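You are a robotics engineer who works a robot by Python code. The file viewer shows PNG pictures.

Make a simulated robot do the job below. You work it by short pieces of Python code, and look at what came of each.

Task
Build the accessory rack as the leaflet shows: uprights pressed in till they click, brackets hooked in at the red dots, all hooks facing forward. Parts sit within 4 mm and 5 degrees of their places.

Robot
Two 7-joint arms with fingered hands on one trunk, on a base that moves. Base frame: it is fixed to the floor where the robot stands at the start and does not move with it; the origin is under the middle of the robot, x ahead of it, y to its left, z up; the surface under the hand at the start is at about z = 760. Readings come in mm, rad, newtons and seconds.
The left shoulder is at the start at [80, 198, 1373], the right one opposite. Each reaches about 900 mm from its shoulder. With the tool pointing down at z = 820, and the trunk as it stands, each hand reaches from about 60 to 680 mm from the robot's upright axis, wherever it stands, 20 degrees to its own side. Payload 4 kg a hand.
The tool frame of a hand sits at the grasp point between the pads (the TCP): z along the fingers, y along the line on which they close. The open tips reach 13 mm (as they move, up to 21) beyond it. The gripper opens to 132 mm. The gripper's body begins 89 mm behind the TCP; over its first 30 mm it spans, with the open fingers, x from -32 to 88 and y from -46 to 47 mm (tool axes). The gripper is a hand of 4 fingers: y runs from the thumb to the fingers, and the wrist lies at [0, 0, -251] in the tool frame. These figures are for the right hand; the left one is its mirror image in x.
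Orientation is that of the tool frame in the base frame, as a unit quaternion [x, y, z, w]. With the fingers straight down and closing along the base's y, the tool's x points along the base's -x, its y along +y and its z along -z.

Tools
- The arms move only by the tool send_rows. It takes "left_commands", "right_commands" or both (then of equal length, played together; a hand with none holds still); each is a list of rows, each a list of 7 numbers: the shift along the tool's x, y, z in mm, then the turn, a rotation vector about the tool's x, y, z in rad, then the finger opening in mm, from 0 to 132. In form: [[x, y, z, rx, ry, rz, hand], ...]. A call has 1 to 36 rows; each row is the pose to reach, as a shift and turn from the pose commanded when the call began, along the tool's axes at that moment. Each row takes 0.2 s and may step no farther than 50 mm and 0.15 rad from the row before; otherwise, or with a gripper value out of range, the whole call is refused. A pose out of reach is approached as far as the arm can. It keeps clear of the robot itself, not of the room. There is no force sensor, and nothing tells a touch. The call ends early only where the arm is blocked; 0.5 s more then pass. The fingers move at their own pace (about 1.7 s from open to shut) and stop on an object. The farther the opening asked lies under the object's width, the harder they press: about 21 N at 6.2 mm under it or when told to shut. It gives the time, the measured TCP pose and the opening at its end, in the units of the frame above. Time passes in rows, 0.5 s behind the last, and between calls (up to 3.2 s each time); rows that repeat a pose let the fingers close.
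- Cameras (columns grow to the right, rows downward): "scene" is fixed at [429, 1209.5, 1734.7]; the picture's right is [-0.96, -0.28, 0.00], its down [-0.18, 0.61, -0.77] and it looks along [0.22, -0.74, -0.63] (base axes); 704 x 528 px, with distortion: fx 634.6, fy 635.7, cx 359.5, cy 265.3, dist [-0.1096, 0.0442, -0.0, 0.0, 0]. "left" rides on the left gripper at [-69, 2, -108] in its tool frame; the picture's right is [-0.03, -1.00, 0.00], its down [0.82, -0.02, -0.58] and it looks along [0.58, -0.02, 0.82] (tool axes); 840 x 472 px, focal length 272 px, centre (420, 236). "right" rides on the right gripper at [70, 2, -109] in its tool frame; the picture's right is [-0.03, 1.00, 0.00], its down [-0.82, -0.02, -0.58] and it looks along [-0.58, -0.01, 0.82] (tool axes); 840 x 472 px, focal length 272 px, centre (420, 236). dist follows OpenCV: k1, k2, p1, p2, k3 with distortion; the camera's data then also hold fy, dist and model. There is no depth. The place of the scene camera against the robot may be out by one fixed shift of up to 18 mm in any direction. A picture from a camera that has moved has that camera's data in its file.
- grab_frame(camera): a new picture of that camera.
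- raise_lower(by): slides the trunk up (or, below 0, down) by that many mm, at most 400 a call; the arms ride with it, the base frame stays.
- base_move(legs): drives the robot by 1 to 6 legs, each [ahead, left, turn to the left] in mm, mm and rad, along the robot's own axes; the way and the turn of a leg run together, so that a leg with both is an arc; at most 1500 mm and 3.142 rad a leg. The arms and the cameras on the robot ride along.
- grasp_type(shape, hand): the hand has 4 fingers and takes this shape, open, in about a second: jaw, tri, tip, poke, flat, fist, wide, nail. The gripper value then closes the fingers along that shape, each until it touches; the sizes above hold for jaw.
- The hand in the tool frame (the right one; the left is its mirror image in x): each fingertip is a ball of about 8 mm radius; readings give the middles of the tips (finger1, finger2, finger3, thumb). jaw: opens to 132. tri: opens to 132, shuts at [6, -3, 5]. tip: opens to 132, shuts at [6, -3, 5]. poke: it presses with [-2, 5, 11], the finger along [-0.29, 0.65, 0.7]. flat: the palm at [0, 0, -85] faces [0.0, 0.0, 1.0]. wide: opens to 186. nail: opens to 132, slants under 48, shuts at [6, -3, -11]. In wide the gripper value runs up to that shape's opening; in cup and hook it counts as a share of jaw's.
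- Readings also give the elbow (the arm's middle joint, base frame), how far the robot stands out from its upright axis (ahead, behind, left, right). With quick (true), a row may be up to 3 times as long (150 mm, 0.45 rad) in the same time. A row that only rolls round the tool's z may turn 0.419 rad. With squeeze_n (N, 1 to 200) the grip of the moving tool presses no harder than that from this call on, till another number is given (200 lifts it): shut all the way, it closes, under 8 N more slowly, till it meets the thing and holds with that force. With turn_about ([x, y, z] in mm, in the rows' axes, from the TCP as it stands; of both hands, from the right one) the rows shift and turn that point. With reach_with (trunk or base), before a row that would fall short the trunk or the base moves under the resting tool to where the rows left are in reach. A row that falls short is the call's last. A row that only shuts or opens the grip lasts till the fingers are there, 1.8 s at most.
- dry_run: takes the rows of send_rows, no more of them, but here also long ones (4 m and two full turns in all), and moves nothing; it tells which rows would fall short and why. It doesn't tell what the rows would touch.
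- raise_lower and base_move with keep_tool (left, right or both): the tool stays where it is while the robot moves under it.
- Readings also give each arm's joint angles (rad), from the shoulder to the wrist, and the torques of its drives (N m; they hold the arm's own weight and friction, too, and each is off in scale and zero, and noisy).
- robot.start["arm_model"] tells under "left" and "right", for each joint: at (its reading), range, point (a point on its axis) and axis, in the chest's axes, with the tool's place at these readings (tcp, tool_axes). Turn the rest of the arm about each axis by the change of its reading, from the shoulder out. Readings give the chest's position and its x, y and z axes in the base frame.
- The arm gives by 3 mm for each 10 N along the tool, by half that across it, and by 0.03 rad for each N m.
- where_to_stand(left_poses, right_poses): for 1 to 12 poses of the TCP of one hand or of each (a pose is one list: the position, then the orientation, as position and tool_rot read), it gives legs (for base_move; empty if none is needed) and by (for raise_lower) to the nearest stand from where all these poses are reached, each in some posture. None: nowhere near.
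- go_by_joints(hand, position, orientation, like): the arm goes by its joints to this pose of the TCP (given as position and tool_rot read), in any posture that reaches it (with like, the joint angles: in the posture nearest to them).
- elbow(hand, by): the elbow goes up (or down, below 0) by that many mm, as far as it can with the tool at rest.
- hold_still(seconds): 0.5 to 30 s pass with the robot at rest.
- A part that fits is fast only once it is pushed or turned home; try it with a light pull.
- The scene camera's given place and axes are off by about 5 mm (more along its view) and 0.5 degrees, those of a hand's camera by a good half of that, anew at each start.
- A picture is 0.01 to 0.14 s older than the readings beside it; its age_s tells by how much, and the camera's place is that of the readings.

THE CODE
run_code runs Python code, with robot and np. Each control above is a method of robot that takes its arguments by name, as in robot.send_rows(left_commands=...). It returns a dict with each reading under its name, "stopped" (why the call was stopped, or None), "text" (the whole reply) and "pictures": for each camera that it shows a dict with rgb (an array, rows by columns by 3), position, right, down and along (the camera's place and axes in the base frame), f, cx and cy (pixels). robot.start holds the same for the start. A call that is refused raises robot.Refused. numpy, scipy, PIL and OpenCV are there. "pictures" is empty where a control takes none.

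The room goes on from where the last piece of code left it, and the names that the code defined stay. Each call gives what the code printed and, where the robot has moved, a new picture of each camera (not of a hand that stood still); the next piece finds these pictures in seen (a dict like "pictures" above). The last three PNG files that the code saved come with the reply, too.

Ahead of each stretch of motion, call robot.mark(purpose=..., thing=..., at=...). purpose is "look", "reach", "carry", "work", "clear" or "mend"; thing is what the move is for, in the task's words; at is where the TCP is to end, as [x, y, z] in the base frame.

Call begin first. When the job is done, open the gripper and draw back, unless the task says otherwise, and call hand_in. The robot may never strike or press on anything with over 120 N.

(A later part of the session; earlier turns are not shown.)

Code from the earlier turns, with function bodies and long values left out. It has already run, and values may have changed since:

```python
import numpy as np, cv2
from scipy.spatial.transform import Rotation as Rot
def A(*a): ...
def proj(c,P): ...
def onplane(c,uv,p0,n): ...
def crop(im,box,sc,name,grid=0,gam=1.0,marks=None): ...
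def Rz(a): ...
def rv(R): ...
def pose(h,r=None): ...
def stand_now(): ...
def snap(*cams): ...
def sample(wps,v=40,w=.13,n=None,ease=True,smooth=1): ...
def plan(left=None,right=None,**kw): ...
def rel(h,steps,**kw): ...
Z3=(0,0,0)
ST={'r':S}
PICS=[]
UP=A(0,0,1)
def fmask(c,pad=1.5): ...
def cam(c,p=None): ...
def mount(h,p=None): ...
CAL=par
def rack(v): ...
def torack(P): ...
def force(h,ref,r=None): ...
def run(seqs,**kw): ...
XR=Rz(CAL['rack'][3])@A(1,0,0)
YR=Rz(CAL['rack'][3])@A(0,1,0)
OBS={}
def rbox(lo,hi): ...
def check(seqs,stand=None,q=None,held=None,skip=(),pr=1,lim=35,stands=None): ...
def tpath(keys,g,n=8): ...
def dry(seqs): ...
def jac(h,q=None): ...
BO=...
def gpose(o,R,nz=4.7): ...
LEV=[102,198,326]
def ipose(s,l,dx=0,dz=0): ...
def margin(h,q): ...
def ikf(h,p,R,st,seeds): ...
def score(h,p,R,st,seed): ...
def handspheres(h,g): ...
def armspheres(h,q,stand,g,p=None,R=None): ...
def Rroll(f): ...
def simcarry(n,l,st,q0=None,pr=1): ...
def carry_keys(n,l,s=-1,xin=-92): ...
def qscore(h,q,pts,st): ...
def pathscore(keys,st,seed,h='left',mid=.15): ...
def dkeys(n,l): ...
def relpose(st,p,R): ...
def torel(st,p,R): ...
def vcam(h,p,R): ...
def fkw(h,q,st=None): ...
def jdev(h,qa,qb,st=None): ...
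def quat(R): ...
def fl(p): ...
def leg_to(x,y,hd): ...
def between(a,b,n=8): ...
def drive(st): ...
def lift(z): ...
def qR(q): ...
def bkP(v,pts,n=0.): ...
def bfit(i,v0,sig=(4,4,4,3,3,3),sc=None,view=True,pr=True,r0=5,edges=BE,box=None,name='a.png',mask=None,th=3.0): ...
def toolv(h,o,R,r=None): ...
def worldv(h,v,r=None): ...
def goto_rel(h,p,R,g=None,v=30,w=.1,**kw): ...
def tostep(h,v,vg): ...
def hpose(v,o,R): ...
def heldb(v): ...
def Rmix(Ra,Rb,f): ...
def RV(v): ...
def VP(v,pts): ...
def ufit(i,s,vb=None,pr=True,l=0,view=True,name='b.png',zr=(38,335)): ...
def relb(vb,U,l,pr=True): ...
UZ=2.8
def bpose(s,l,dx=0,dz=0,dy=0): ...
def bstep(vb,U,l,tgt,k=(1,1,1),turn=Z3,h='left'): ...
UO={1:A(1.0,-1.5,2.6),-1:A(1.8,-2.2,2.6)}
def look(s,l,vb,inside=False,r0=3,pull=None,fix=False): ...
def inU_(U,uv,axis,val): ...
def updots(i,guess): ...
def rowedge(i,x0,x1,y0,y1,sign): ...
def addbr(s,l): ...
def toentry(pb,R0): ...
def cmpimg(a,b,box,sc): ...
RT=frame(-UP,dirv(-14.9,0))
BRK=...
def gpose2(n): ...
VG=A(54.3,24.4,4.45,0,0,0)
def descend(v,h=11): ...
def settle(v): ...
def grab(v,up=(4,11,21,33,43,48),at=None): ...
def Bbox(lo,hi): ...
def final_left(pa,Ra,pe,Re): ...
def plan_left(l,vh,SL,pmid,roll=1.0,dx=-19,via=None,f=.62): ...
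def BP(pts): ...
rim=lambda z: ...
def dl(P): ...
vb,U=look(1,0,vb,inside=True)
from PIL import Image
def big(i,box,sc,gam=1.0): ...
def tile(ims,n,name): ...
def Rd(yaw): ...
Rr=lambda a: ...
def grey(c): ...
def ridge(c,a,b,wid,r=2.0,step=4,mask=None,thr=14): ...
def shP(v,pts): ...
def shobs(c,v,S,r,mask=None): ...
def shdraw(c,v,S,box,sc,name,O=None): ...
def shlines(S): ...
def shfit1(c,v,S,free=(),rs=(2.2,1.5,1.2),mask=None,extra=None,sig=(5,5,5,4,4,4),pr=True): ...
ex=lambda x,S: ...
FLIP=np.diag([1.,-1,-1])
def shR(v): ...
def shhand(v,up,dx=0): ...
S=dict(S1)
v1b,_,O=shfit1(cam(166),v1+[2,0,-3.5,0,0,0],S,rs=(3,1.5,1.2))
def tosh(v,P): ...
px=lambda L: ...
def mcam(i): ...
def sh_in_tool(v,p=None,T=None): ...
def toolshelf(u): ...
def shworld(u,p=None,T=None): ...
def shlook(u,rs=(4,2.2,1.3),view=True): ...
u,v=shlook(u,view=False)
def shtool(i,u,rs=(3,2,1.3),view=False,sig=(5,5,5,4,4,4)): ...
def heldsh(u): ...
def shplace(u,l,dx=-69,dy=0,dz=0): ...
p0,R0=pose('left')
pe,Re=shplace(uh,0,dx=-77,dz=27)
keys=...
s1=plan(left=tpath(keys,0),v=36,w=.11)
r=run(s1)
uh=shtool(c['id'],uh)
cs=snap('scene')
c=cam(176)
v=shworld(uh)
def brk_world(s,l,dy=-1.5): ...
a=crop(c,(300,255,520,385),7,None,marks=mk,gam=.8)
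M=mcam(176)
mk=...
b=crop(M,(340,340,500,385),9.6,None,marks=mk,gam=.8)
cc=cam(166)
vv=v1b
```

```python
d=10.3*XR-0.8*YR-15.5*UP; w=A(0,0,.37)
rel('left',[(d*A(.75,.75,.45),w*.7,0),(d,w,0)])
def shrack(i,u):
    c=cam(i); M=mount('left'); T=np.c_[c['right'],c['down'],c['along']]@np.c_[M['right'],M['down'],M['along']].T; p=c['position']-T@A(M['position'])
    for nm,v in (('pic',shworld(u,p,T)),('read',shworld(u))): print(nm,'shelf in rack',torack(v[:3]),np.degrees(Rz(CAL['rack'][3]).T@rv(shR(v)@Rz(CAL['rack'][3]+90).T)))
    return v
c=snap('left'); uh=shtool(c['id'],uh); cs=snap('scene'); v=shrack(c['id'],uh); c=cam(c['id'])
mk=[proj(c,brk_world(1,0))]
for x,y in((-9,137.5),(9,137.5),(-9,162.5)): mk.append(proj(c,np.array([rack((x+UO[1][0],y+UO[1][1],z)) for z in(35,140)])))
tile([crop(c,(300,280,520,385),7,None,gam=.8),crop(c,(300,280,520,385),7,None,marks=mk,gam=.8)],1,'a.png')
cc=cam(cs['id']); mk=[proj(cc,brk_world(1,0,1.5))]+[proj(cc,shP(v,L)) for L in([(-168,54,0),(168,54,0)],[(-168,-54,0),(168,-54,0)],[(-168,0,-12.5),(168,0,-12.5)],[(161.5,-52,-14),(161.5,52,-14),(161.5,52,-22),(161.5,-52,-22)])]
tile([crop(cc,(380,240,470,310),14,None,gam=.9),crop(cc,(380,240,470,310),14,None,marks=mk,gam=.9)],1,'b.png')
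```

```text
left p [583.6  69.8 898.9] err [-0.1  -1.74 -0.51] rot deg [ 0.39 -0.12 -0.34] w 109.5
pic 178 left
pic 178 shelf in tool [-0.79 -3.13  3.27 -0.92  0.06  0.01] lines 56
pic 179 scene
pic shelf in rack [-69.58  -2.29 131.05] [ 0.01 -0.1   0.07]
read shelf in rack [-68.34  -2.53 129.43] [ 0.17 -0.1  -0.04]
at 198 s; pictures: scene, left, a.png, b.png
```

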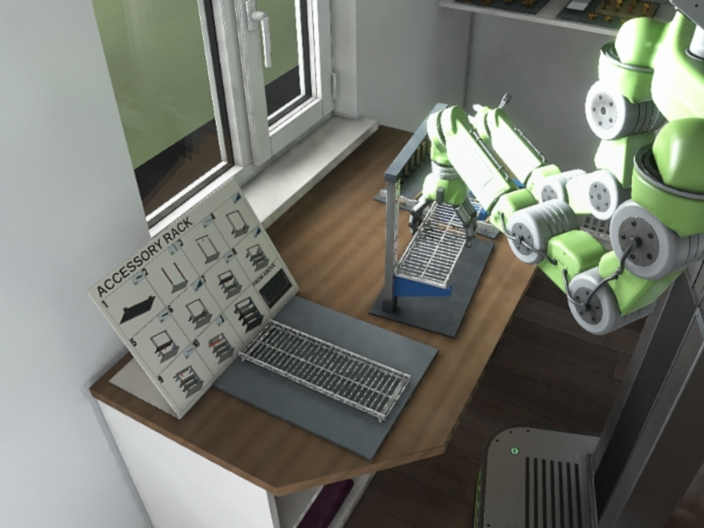

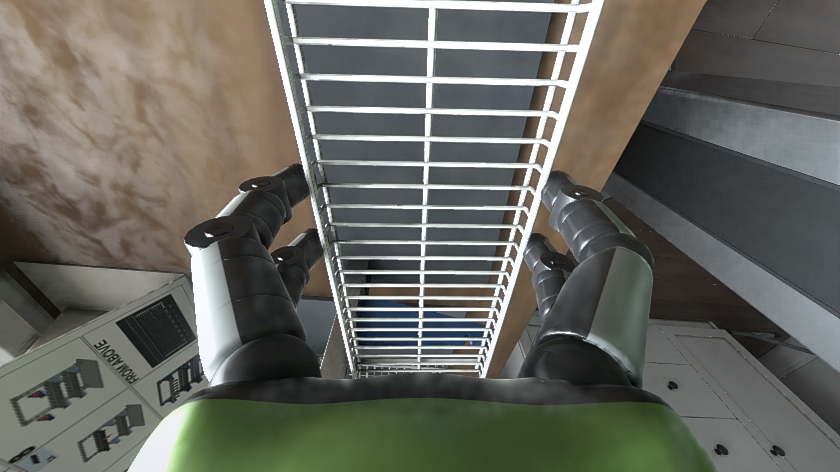

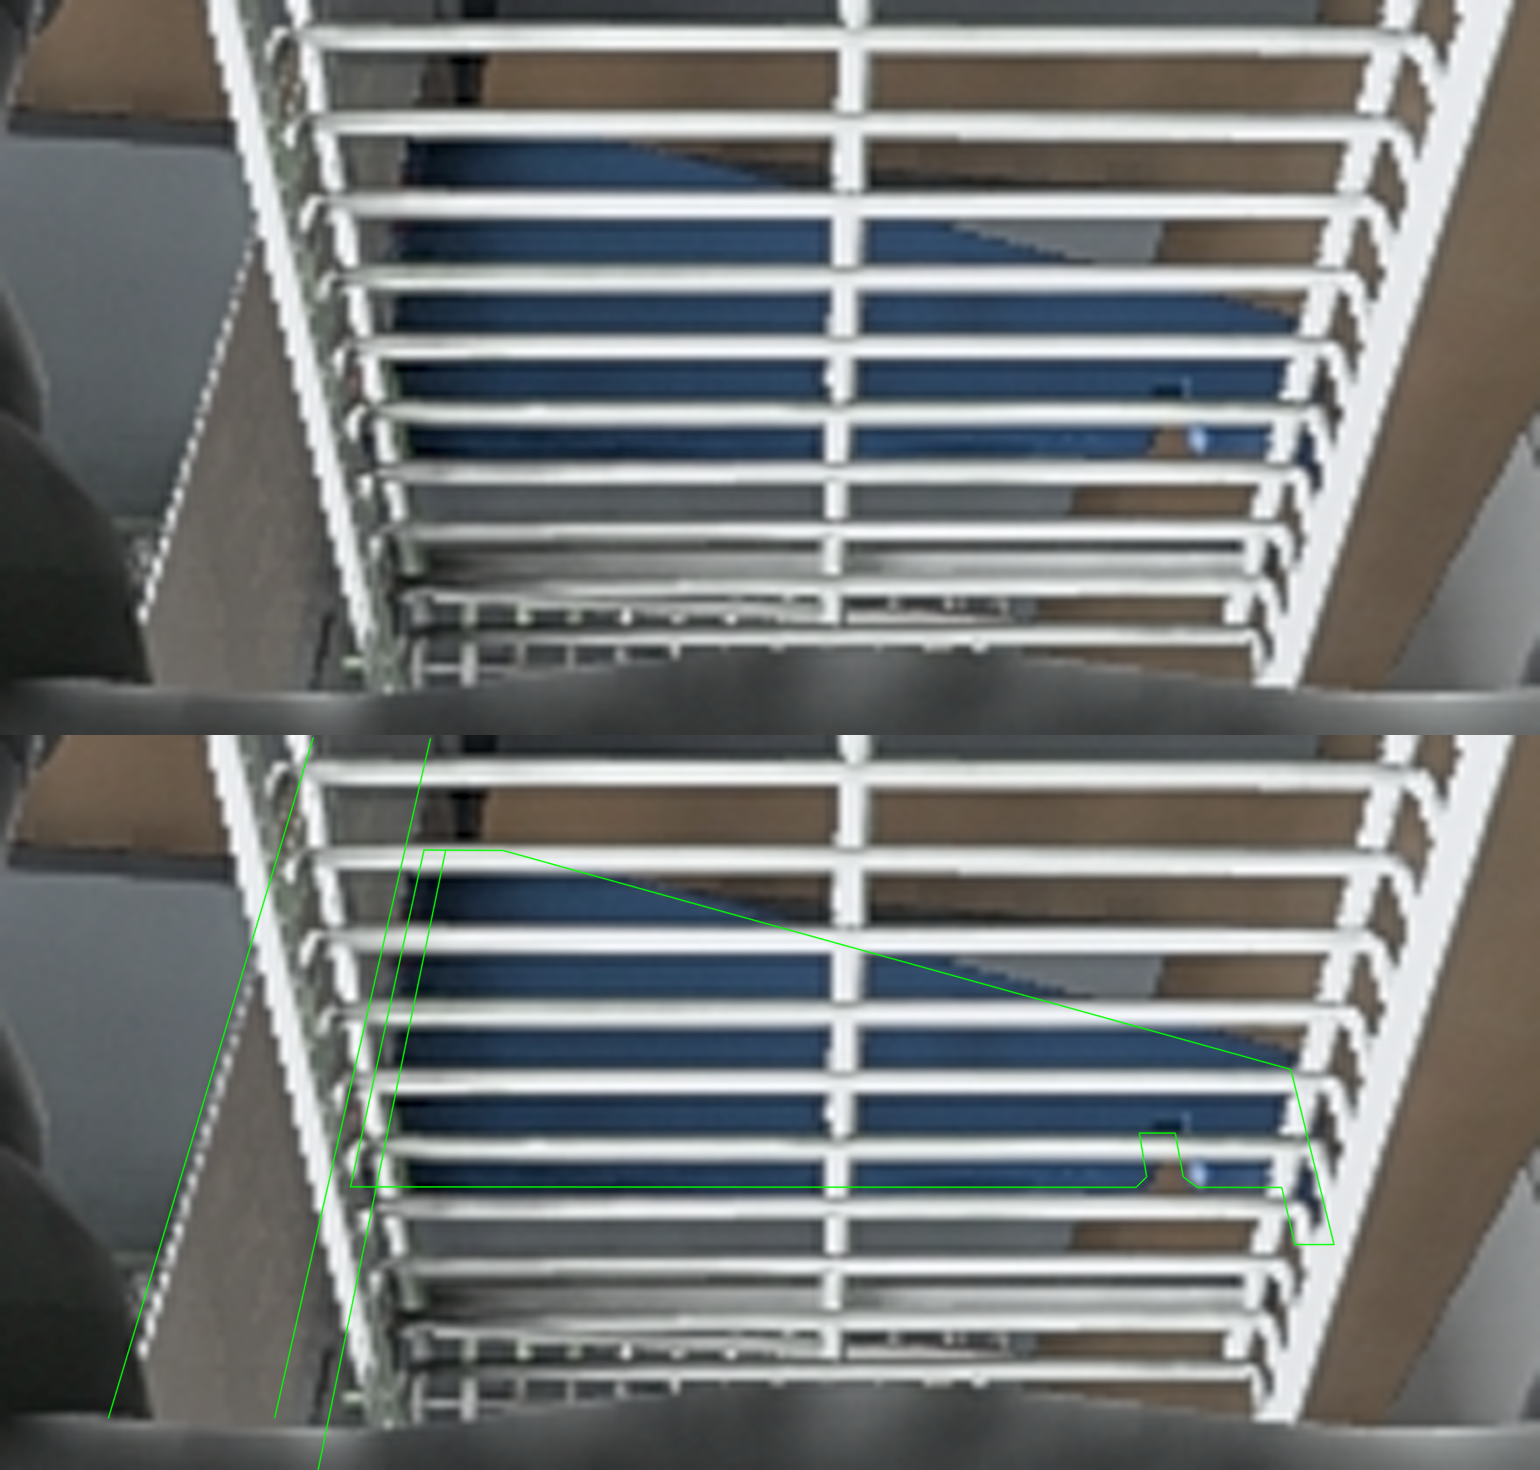

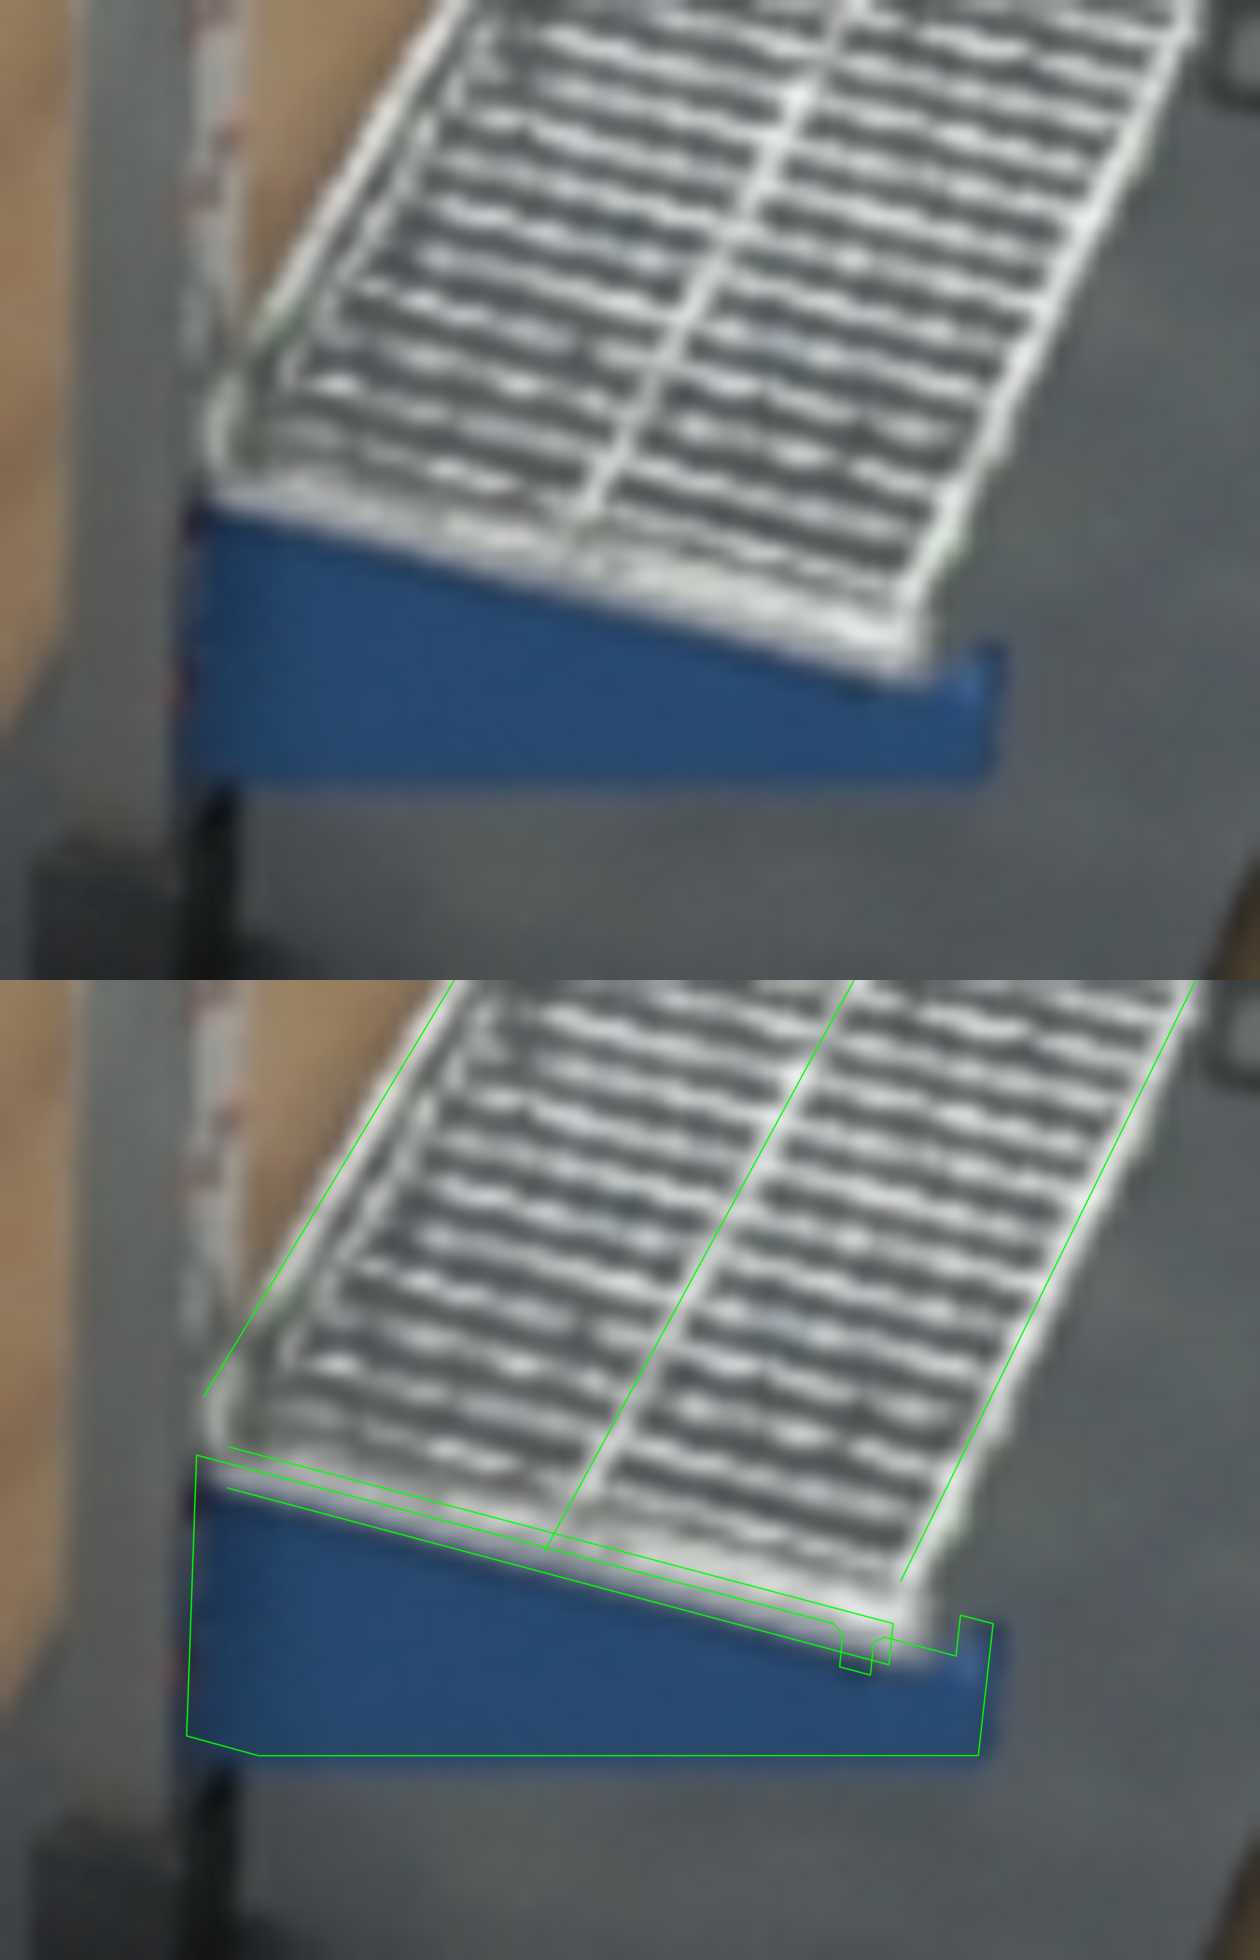

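```python
ref=ST['r']; d=0.4*YR-12.8*UP
rel('left',[(d*f,Z3,0) for f in(.4,.75,1)]); print(force('left',ref))
def shshow(uh):
    c=snap('left'); uh=shtool(c['id'],uh); cs=snap('scene'); v=shrack(c['id'],uh); return c['id'],cs['id'],uh,v
def shover(i,j,v,l,bx=(380,240,470,310)):
    c=cam(i); mk=[proj(c,brk_world(1,l))]
    tile([crop(c,(300,290,520,385),7,None,gam=.8),crop(c,(300,290,520,385),7,None,marks=mk,gam=.8)],1,'a.png')
    cc=cam(j); mk=[proj(cc,brk_world(s,l,1.5)) for s in(1,-1)]+[proj(cc,shP(v,L)) for L in([(-168,54,0),(168,54,0)],[(-168,-54,0),(168,-54,0)],[(-168,0,-12.5),(168,0,-12.5)],[(161.5,-52,-14),(161.5,52,-14),(161.5,52,-22),(161.5,-52,-22)])]
    k=min(14,800/(bx[2]-bx[0])); tile([crop(cc,bx,k,None,gam=.9),crop(cc,bx,k,None,marks=mk,gam=.9)],2,'b.png')
i,j,uh2,v=shshow(uh); shover(i,j,v,0,(385,195,490,310))
```

```text
left p [582.1  70.1 886.5] err [-1.64 -1.83 -0.11] rot deg [ 0.3  -0.19 -0.18] w 108.8
[-2.1  0.7 -0.2 -0.1 -0.2  0.1]
pic 180 left
pic 180 shelf in tool [-0.8  -3.2   3.12 -0.9   0.35 -0.02] lines 56
pic 181 scene
pic shelf in rack [-68.83  -2.77 115.71] [ 0.22 -0.17  0.11]
read shelf in rack [-69.93  -2.43 117.18] [ 0.39 -0.17  0.15]
at 199 s; pictures: scene, left, a.png, b.png
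```

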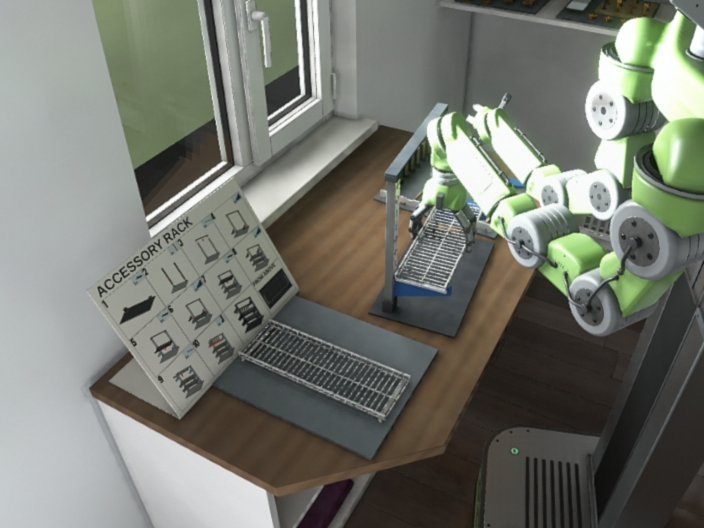

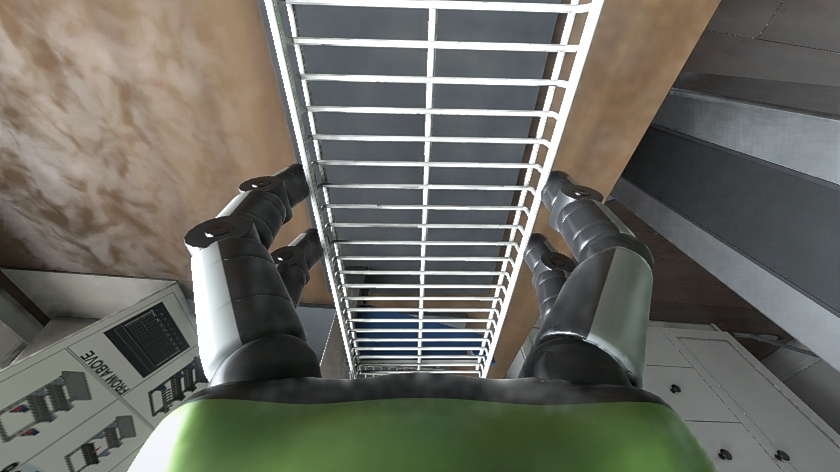

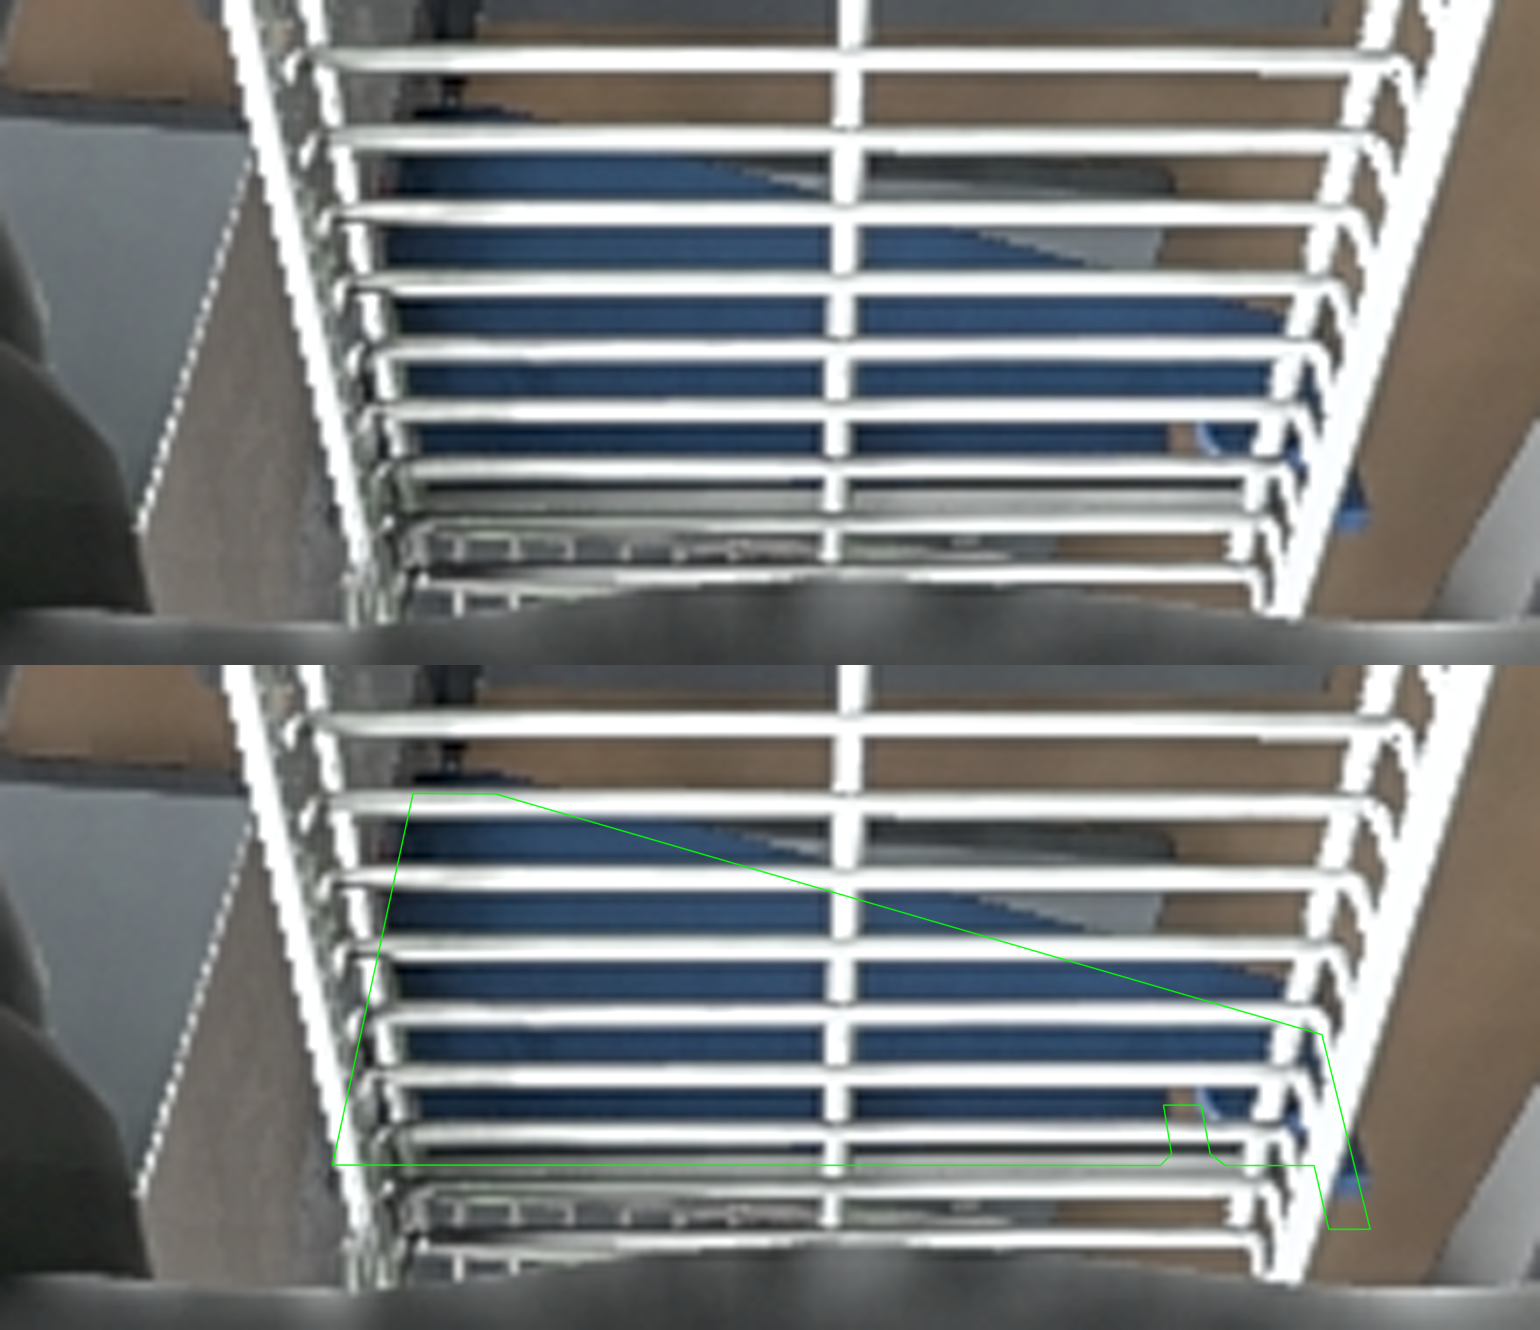

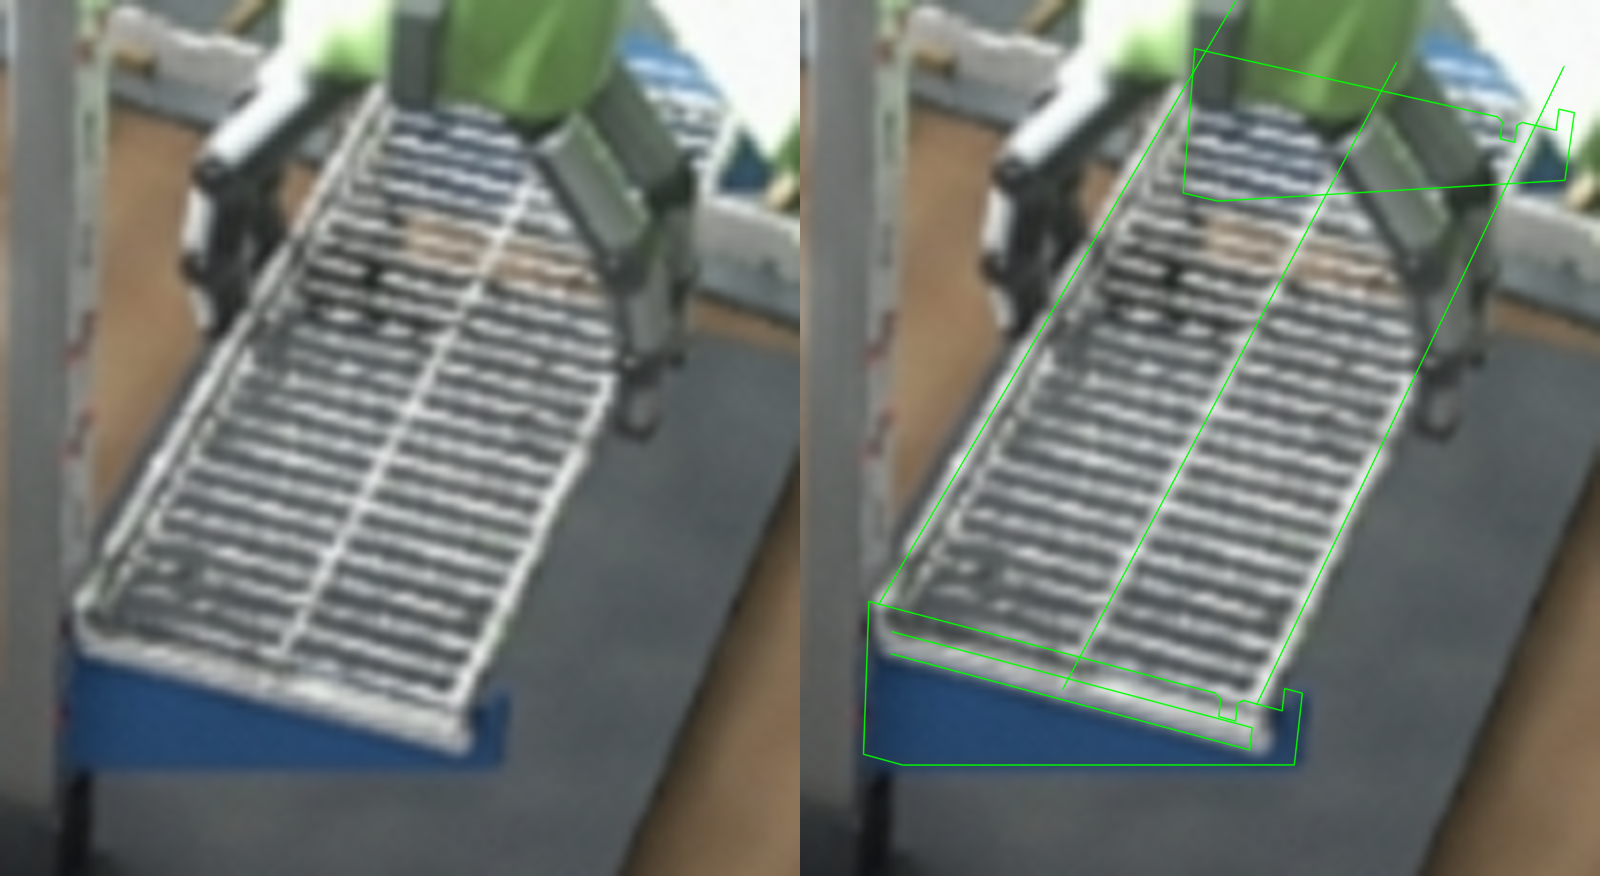

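```python
rel('left',[(-0.8*UP,Z3,0)]); print(force('left',ref))
robot.mark(purpose='clear',thing='wire shelf',at=fl(pose('left')[0]))
rel('left',[(Z3,Z3,130)])
i,j,uh2,v=shshow(uh2); shover(i,j,v,0,(385,195,490,310))
```

```text
left p [583.2  70.  885.2] err [-0.54 -1.93 -0.61] rot deg [ 0.3  -0.19 -0.18] w 108.8
[ 0.8 -0.2 -1.1  0.   0.2 -0. ]
left p [582.7  70.4 884.8] err [-1.04 -1.53 -1.01] rot deg [ 0.3  -0.19 -0.18] w 129.2
pic 182 left
pic 182 shelf in tool [-1.19 -2.68  3.28 -1.51  0.38 -0.02] lines 56
pic 183 scene
pic shelf in rack [-68.07  -2.83 115.04] [ 0.25 -0.78  0.11]
read shelf in rack [-68.85  -2.45 115.31] [ 0.42 -0.78  0.15]
at 201 s; pictures: scene, left, a.png, b.png
```

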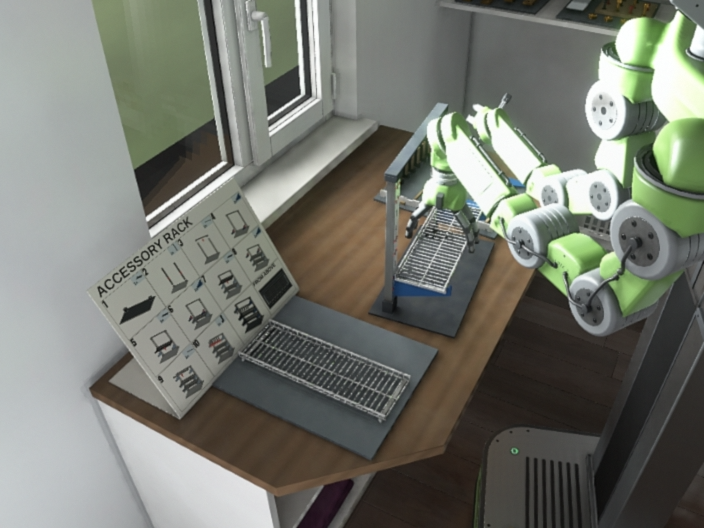

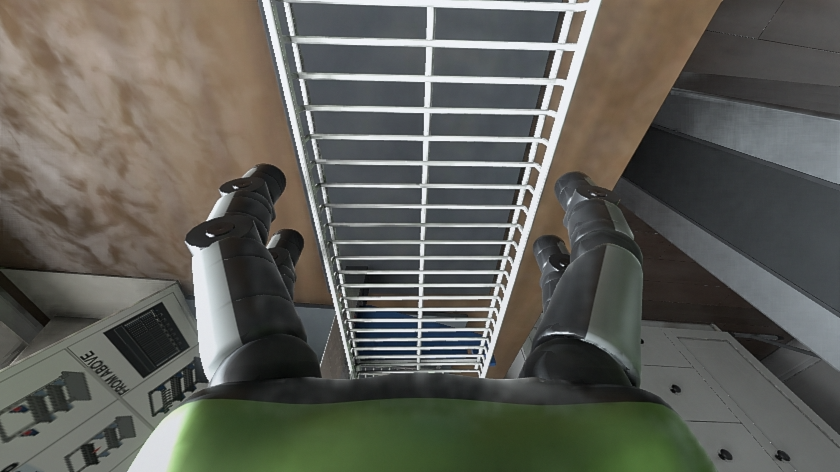

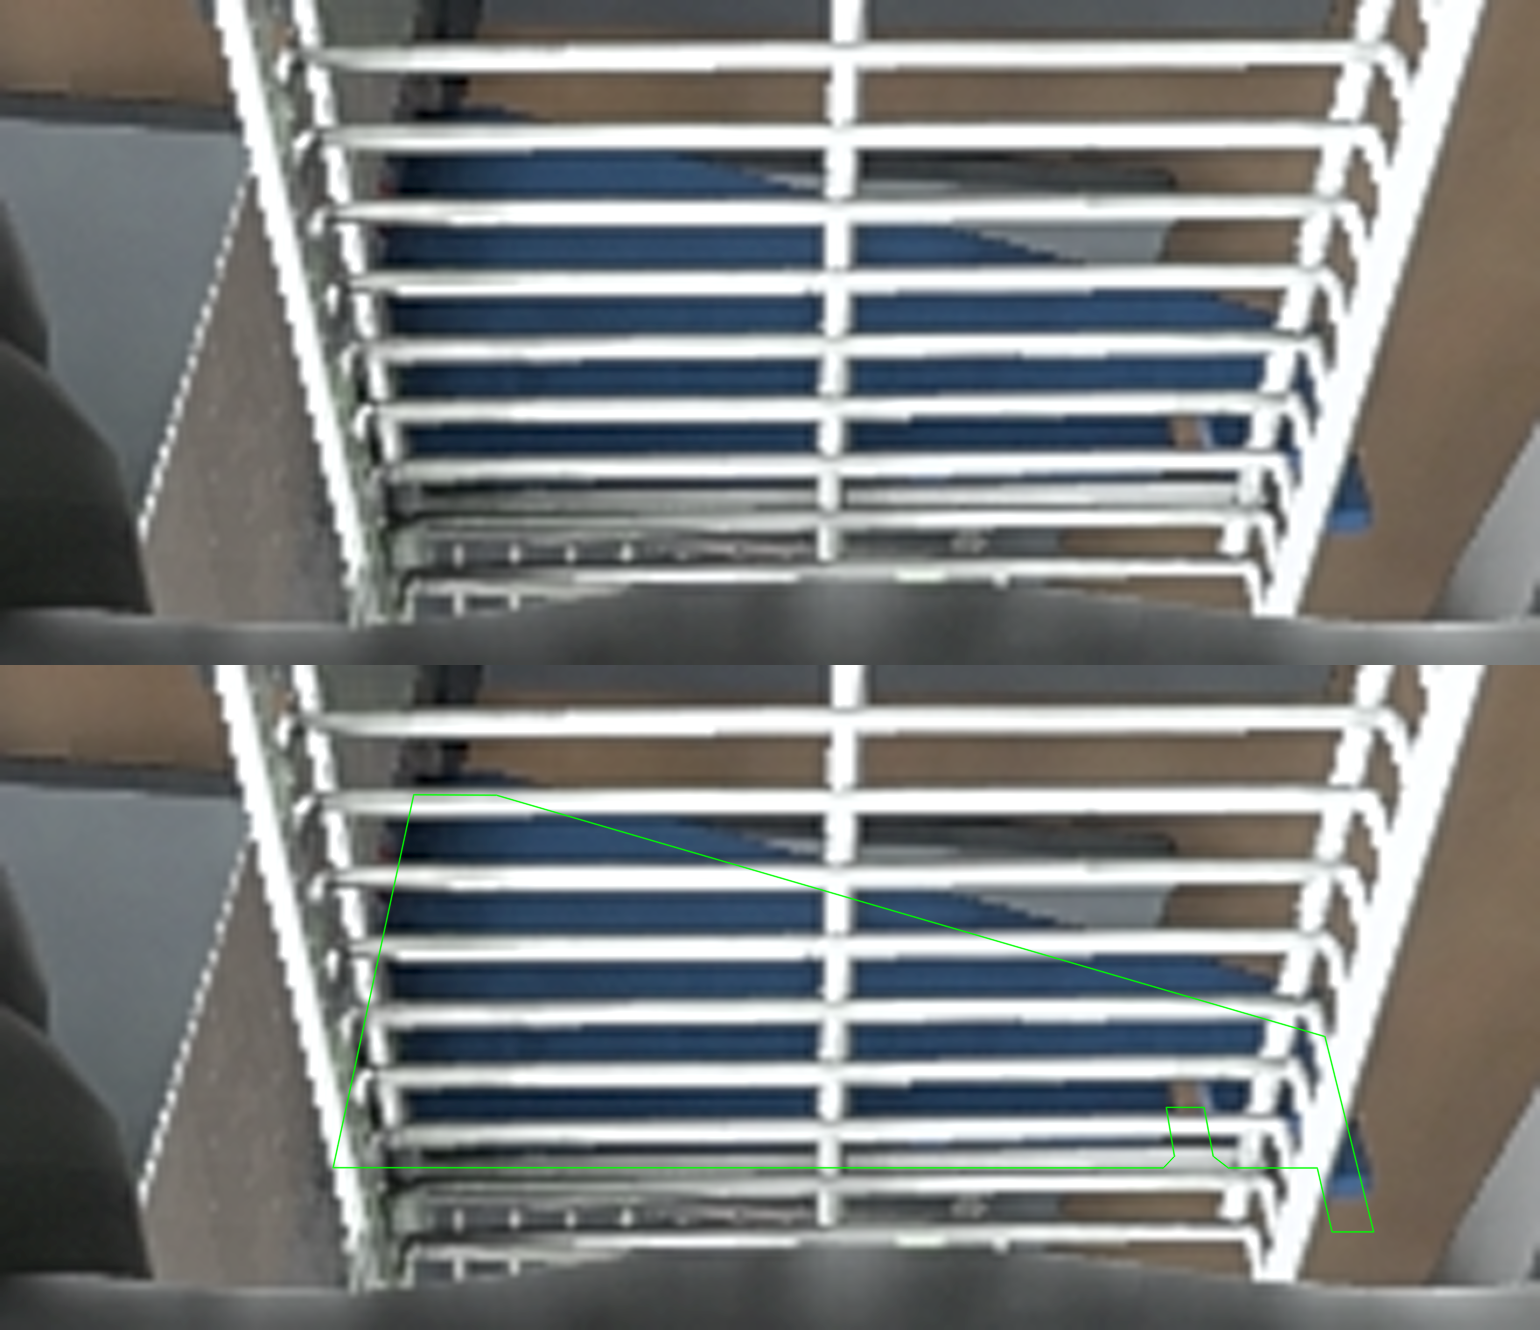

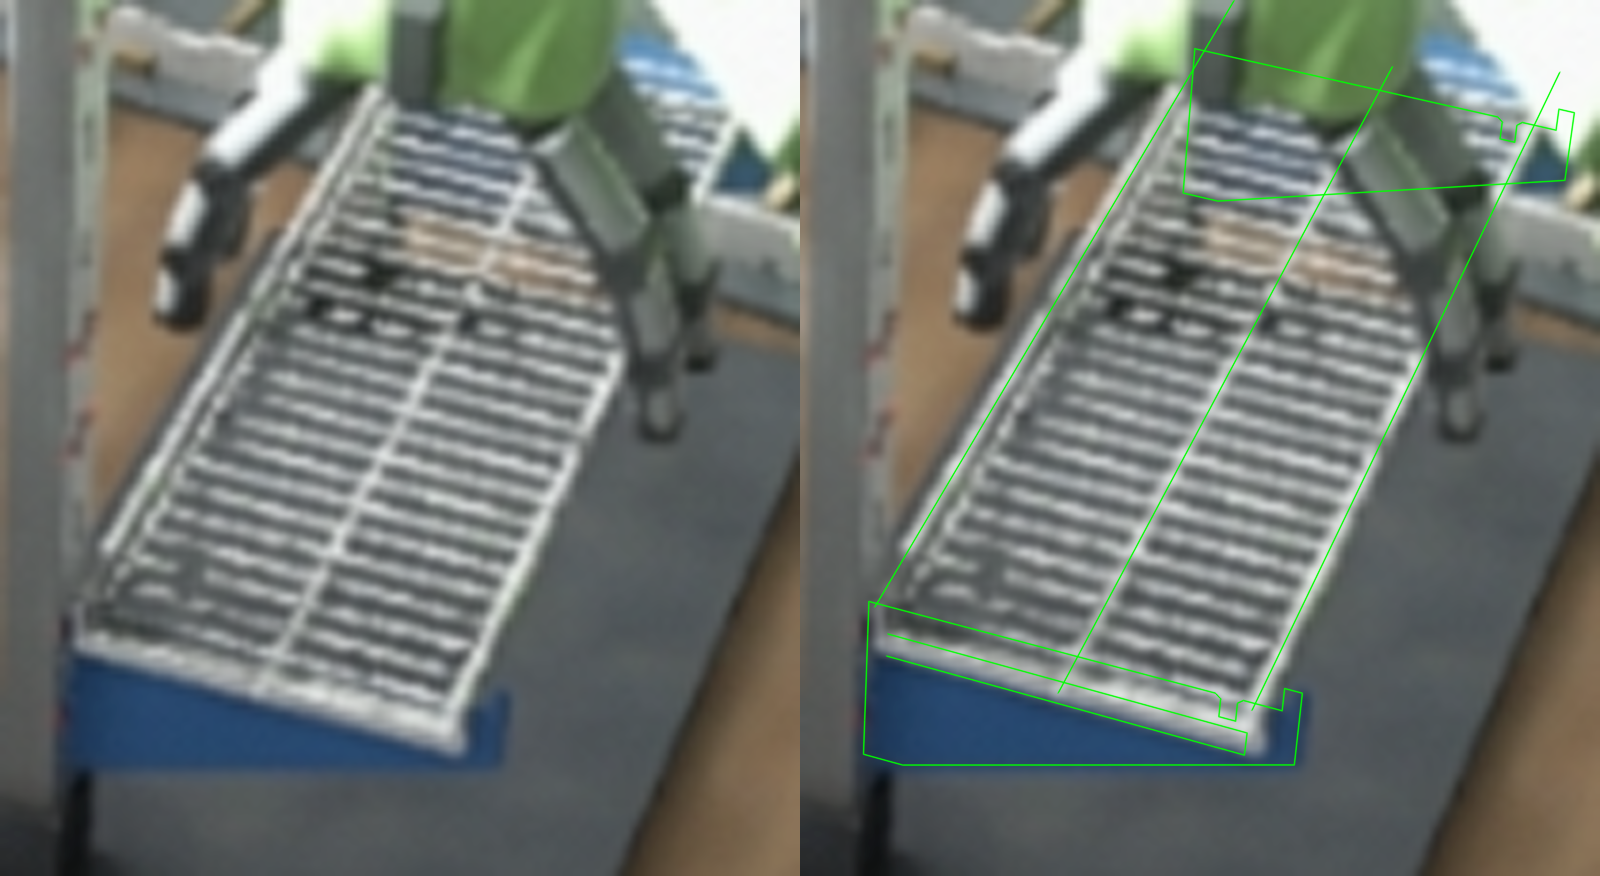

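```python
def addshelf(l):
    z=LEV[l]+UZ
    OBS['shf%d'%l]=rbox((-124,-170,z-9),(-13,166,z+2.5)); OBS['rimF%d'%l]=rbox((-125,-170,z),(-120,166,z+14)); OBS['rimB%d'%l]=rbox((-17,-170,z),(-12,166,z+14))
addshelf(0)
print(BRK,VG,UO)
for n in BRK: print(n,hpose(VG,BRK[n],RT)[0])
```

```text
{'f0': array([ 711. , -295. ,  777.6]), 'f1': array([ 689.53, -375.69,  777.6 ]), 'f2': array([ 668.06, -456.38,  777.6 ]), 'n0': array([ 568.94, -257.2 ,  777.6 ]), 'n1': array([ 547.47, -337.89,  777.6 ]), 'n2': array([ 526.  , -418.59,  777.6 ])} [54.3  24.4   4.45  0.    0.    0.  ] {1: array([ 1. , -1.5,  2.6]), -1: array([ 1.8, -2.2,  2.6])}
f0 [ 664.8  -257.46  782.05]
f1 [ 643.33 -338.15  782.05]
f2 [ 621.86 -418.84  782.05]
n0 [ 522.74 -219.66  782.05]
n1 [ 501.27 -300.35  782.05]
n2 [ 479.8  -381.04  782.05]
at 201 s; pictures: none, as the robot has not moved
```

```python
p0,R0=pose('left'); s0=stand_now(); PF=(200,-170,0)
pm=A(535,55,915); Rm=Rd(5)
keys=[(p0,R0),(p0+20*UP-2*XR,R0),(A(556,66,914),Rd(62)),(pm,Rm)]
wp=tpath(keys,130); n=len(wp); wp=[(w_[0],w_[1],float(np.interp(i/(n-1),[0,.36,.9,1],[130,130,58,58]))) for i,w_ in enumerate(wp)]
s1=plan(left=wp,v=30,w=.14)
Q,_,W=check(s1,lim=25); dry(s1)
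se=PF+(s0[3],)
check({},q=Q,stands=between(s0,se,14),lim=45)
pa,Ra=relpose(se,*torel(s0,pm,Rm)); print(pa)
pg,Rg=hpose(VG,BRK['f2'],RT)
s2=sample([(pa,Ra,58)]+tpath([(pa,Ra),(pg+55*UP,Rg)],58)+[(pg,Rg,58)],v=32,w=.1); Q2,_,_=check({'left':s2},stand=se,q=Q,lim=30)
for s in s1['left']: print(np.round(s[0]),round(np.degrees(np.arctan2(s[1][1,0],s[1][0,0]))),round(s[2]))
```

```text
left rows 12 {'err': 0.03, 'dq': 0.12, 'q6': 2.42, 'lim': 0.17} q [-1.    0.25  1.06  0.71  1.14 -2.69  0.56]
  clear: left/finger/rimF0 8@7; left/wrist/bar 11@0; left/finger/rimB0 12@0; left/neck/bar 16@0; left/finger/shf0 19@6; arms 66@(8, 'camera', 'elbow'); left/column 93@2
DRY ['every row is in reach']
  clear: left/finger/rimF0 16@4; left/finger/br-10 28@6; left/finger/shf0 28@4; left/wrist/bar 39@4; left/neck/bar 40@4; left/palm/upR 44@4; arms 69@(0, 'camera', 'elbow')
[ 550.62 -396.35  915.  ]
left rows 7 {'err': 0.01, 'dq': 0.18, 'q6': 2.08, 'lim': 0.21} q [-0.92  0.65  0.26  0.78  0.71 -2.08 -0.21]
  clear: left/finger/tray -8@6; left/finger/table 9@6; arms 76@(0, 'camera', 'elbow'); left/column 93@0
[581.  71. 903.] 83 130
[572.  69. 917.] 78 130
[564.  68. 919.] 70 130
[556.  66. 914.] 62 130
[550.  64. 910.] 54 120
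[545.  63. 907.] 46 108
[541.  61. 906.] 38 97
[539.  59. 906.] 30 79
[537.  58. 908.] 22 68
[536.  57. 911.] 14 58
[535.  55. 914.] 8 58
[535.  55. 915.] 5 58
at 201 s; pictures: scene
```

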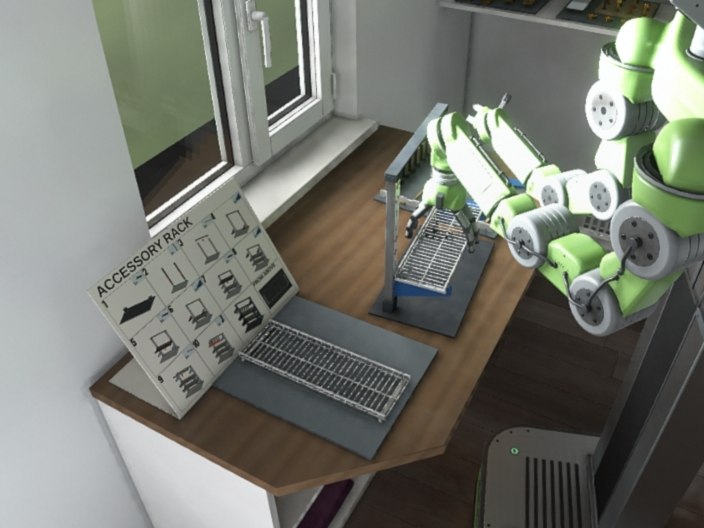

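```python
pm=A(535,55,922); Rm=Rd(30)
rows=[(p0+A(-.5,0,11),R0,130),(p0+A(-3,0,26),Rd(81),130),(A(572,68,920),Rd(74),120),(A(562,65,923),Rd(66),104),(A(553,62,923),Rd(58),88),(A(546,59,923),Rd(50),72),(A(540,57,922),Rd(42),60),(A(536,56,922),Rd(34),58),(pm,Rm,58)]
s1={'left':rows}; Q,_,W=check(s1,lim=25); dry(s1)
_,_,W2=check({},q=Q,stands=between(s0,se,14),lim=45)
if min(v[0] for v in W.values())>8 and min(v[0] for v in W2.values())>18:
    robot.mark(purpose='clear',thing='wire shelf',at=fl(pm))
    r=run(s1); print(r['stopped']); c=snap('left'); cs=snap('scene')
    Image.fromarray(big(cs['id'],(370,180,500,320),8,.9)).save('b.png')
```

```text
left rows 9 {'err': 0.02, 'dq': 0.11, 'q6': 2.4, 'lim': 0.22} q [-1.    0.23  1.15  0.61  1.1  -2.64  0.95]
  clear: left/wrist/bar 6@0; left/finger/rimF0 8@0; left/finger/rimB0 10@0; left/finger/shf0 15@0; left/neck/bar 16@0; arms 68@(8, 'camera', 'elbow'); left/column 93@3
DRY ['every row is in reach']
  clear: left/finger/rimF0 23@3; left/finger/upR 24@3; left/finger/rimB0 30@3; left/palm/upR 33@4; left/finger/br-10 35@6; left/finger/shf0 35@3; left/neck/bar 40@4; left/wrist/bar 41@4; arms 68@(10, 'camera', 'elbow')
at 201 s; pictures: scene
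```

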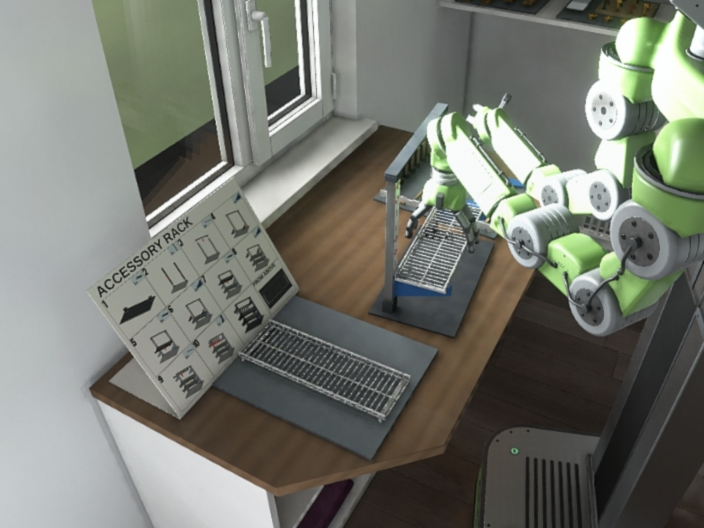

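```python
rows[0]=(p0+A(-2,0,12),R0,130); rows[1]=(p0+A(-5,0,26),Rd(81),130); s1={'left':rows}
robot.mark(purpose='clear',thing='wire shelf',at=fl(pm))
r=run(s1); print(r['stopped'])
if not r['stopped']:
    robot.mark(purpose='reach',thing='bracket',at=fl(pg))
    r=drive(PF); print(r['stopped'],stand_now())
    p0,R0=pose('left'); print(p0)
    s2=plan(left=tpath([(p0,R0),(p0*.45+pg*.55+38*UP,Rmix(R0,Rg,.7)),(pg+42*UP,Rg)],58),v=34,w=.13); Q,_,W=check(s2,lim=30)
    if not r['stopped'] and min(v[0] for v in W.values())>15:
        r=run(s2); c=snap('left'); cs=snap('scene'); v=bfit(c['id'],toolv('left',BRK['f2'],RT),sig=(5,5,5,.3,.3,3))
        Image.fromarray(big(cs['id'],(370,180,500,320),8,.9)).save('b.png')
```

```text
left err [-1.   1.4  0.1] rot deg [-0.33 -0.09 -0.09] w 56.3
None
None (201.4, -171.6, np.float64(0.6417500700581082), 1242.5)
[ 555.3 -393.2  921.6]
left rows 8 {'err': 0.01, 'dq': 0.18, 'q6': 2.22, 'lim': 0.28} q [-0.93  0.6   0.44  0.74  0.79 -2.22 -0.13]
  clear: arms 70@(0, 'camera', 'elbow'); left/column 93@1
left err [ 0.24 -0.06  2.25] rot deg [ 0.01  0.11 -0.05] w 58.2
pic 184 left
pic 185 scene
bracket in tool [53.89 25.82 47.79 -0.16  0.3  -0.03] +- [0.04 0.09 0.16 0.25 0.3  0.07] edges [(40, 0, -0.2), (11, 0, -0.07), (25, 0, 0.01), (40, 1, -0.21), (9, 0, -0.04), (6, 0, 0.07), (6, 0, 0.01), (6, 0, 0.19), (3, 0, -0.17), (5, 0, 0.21)]
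at 209 s; pictures: scene, right, left, a.png, b.png
```

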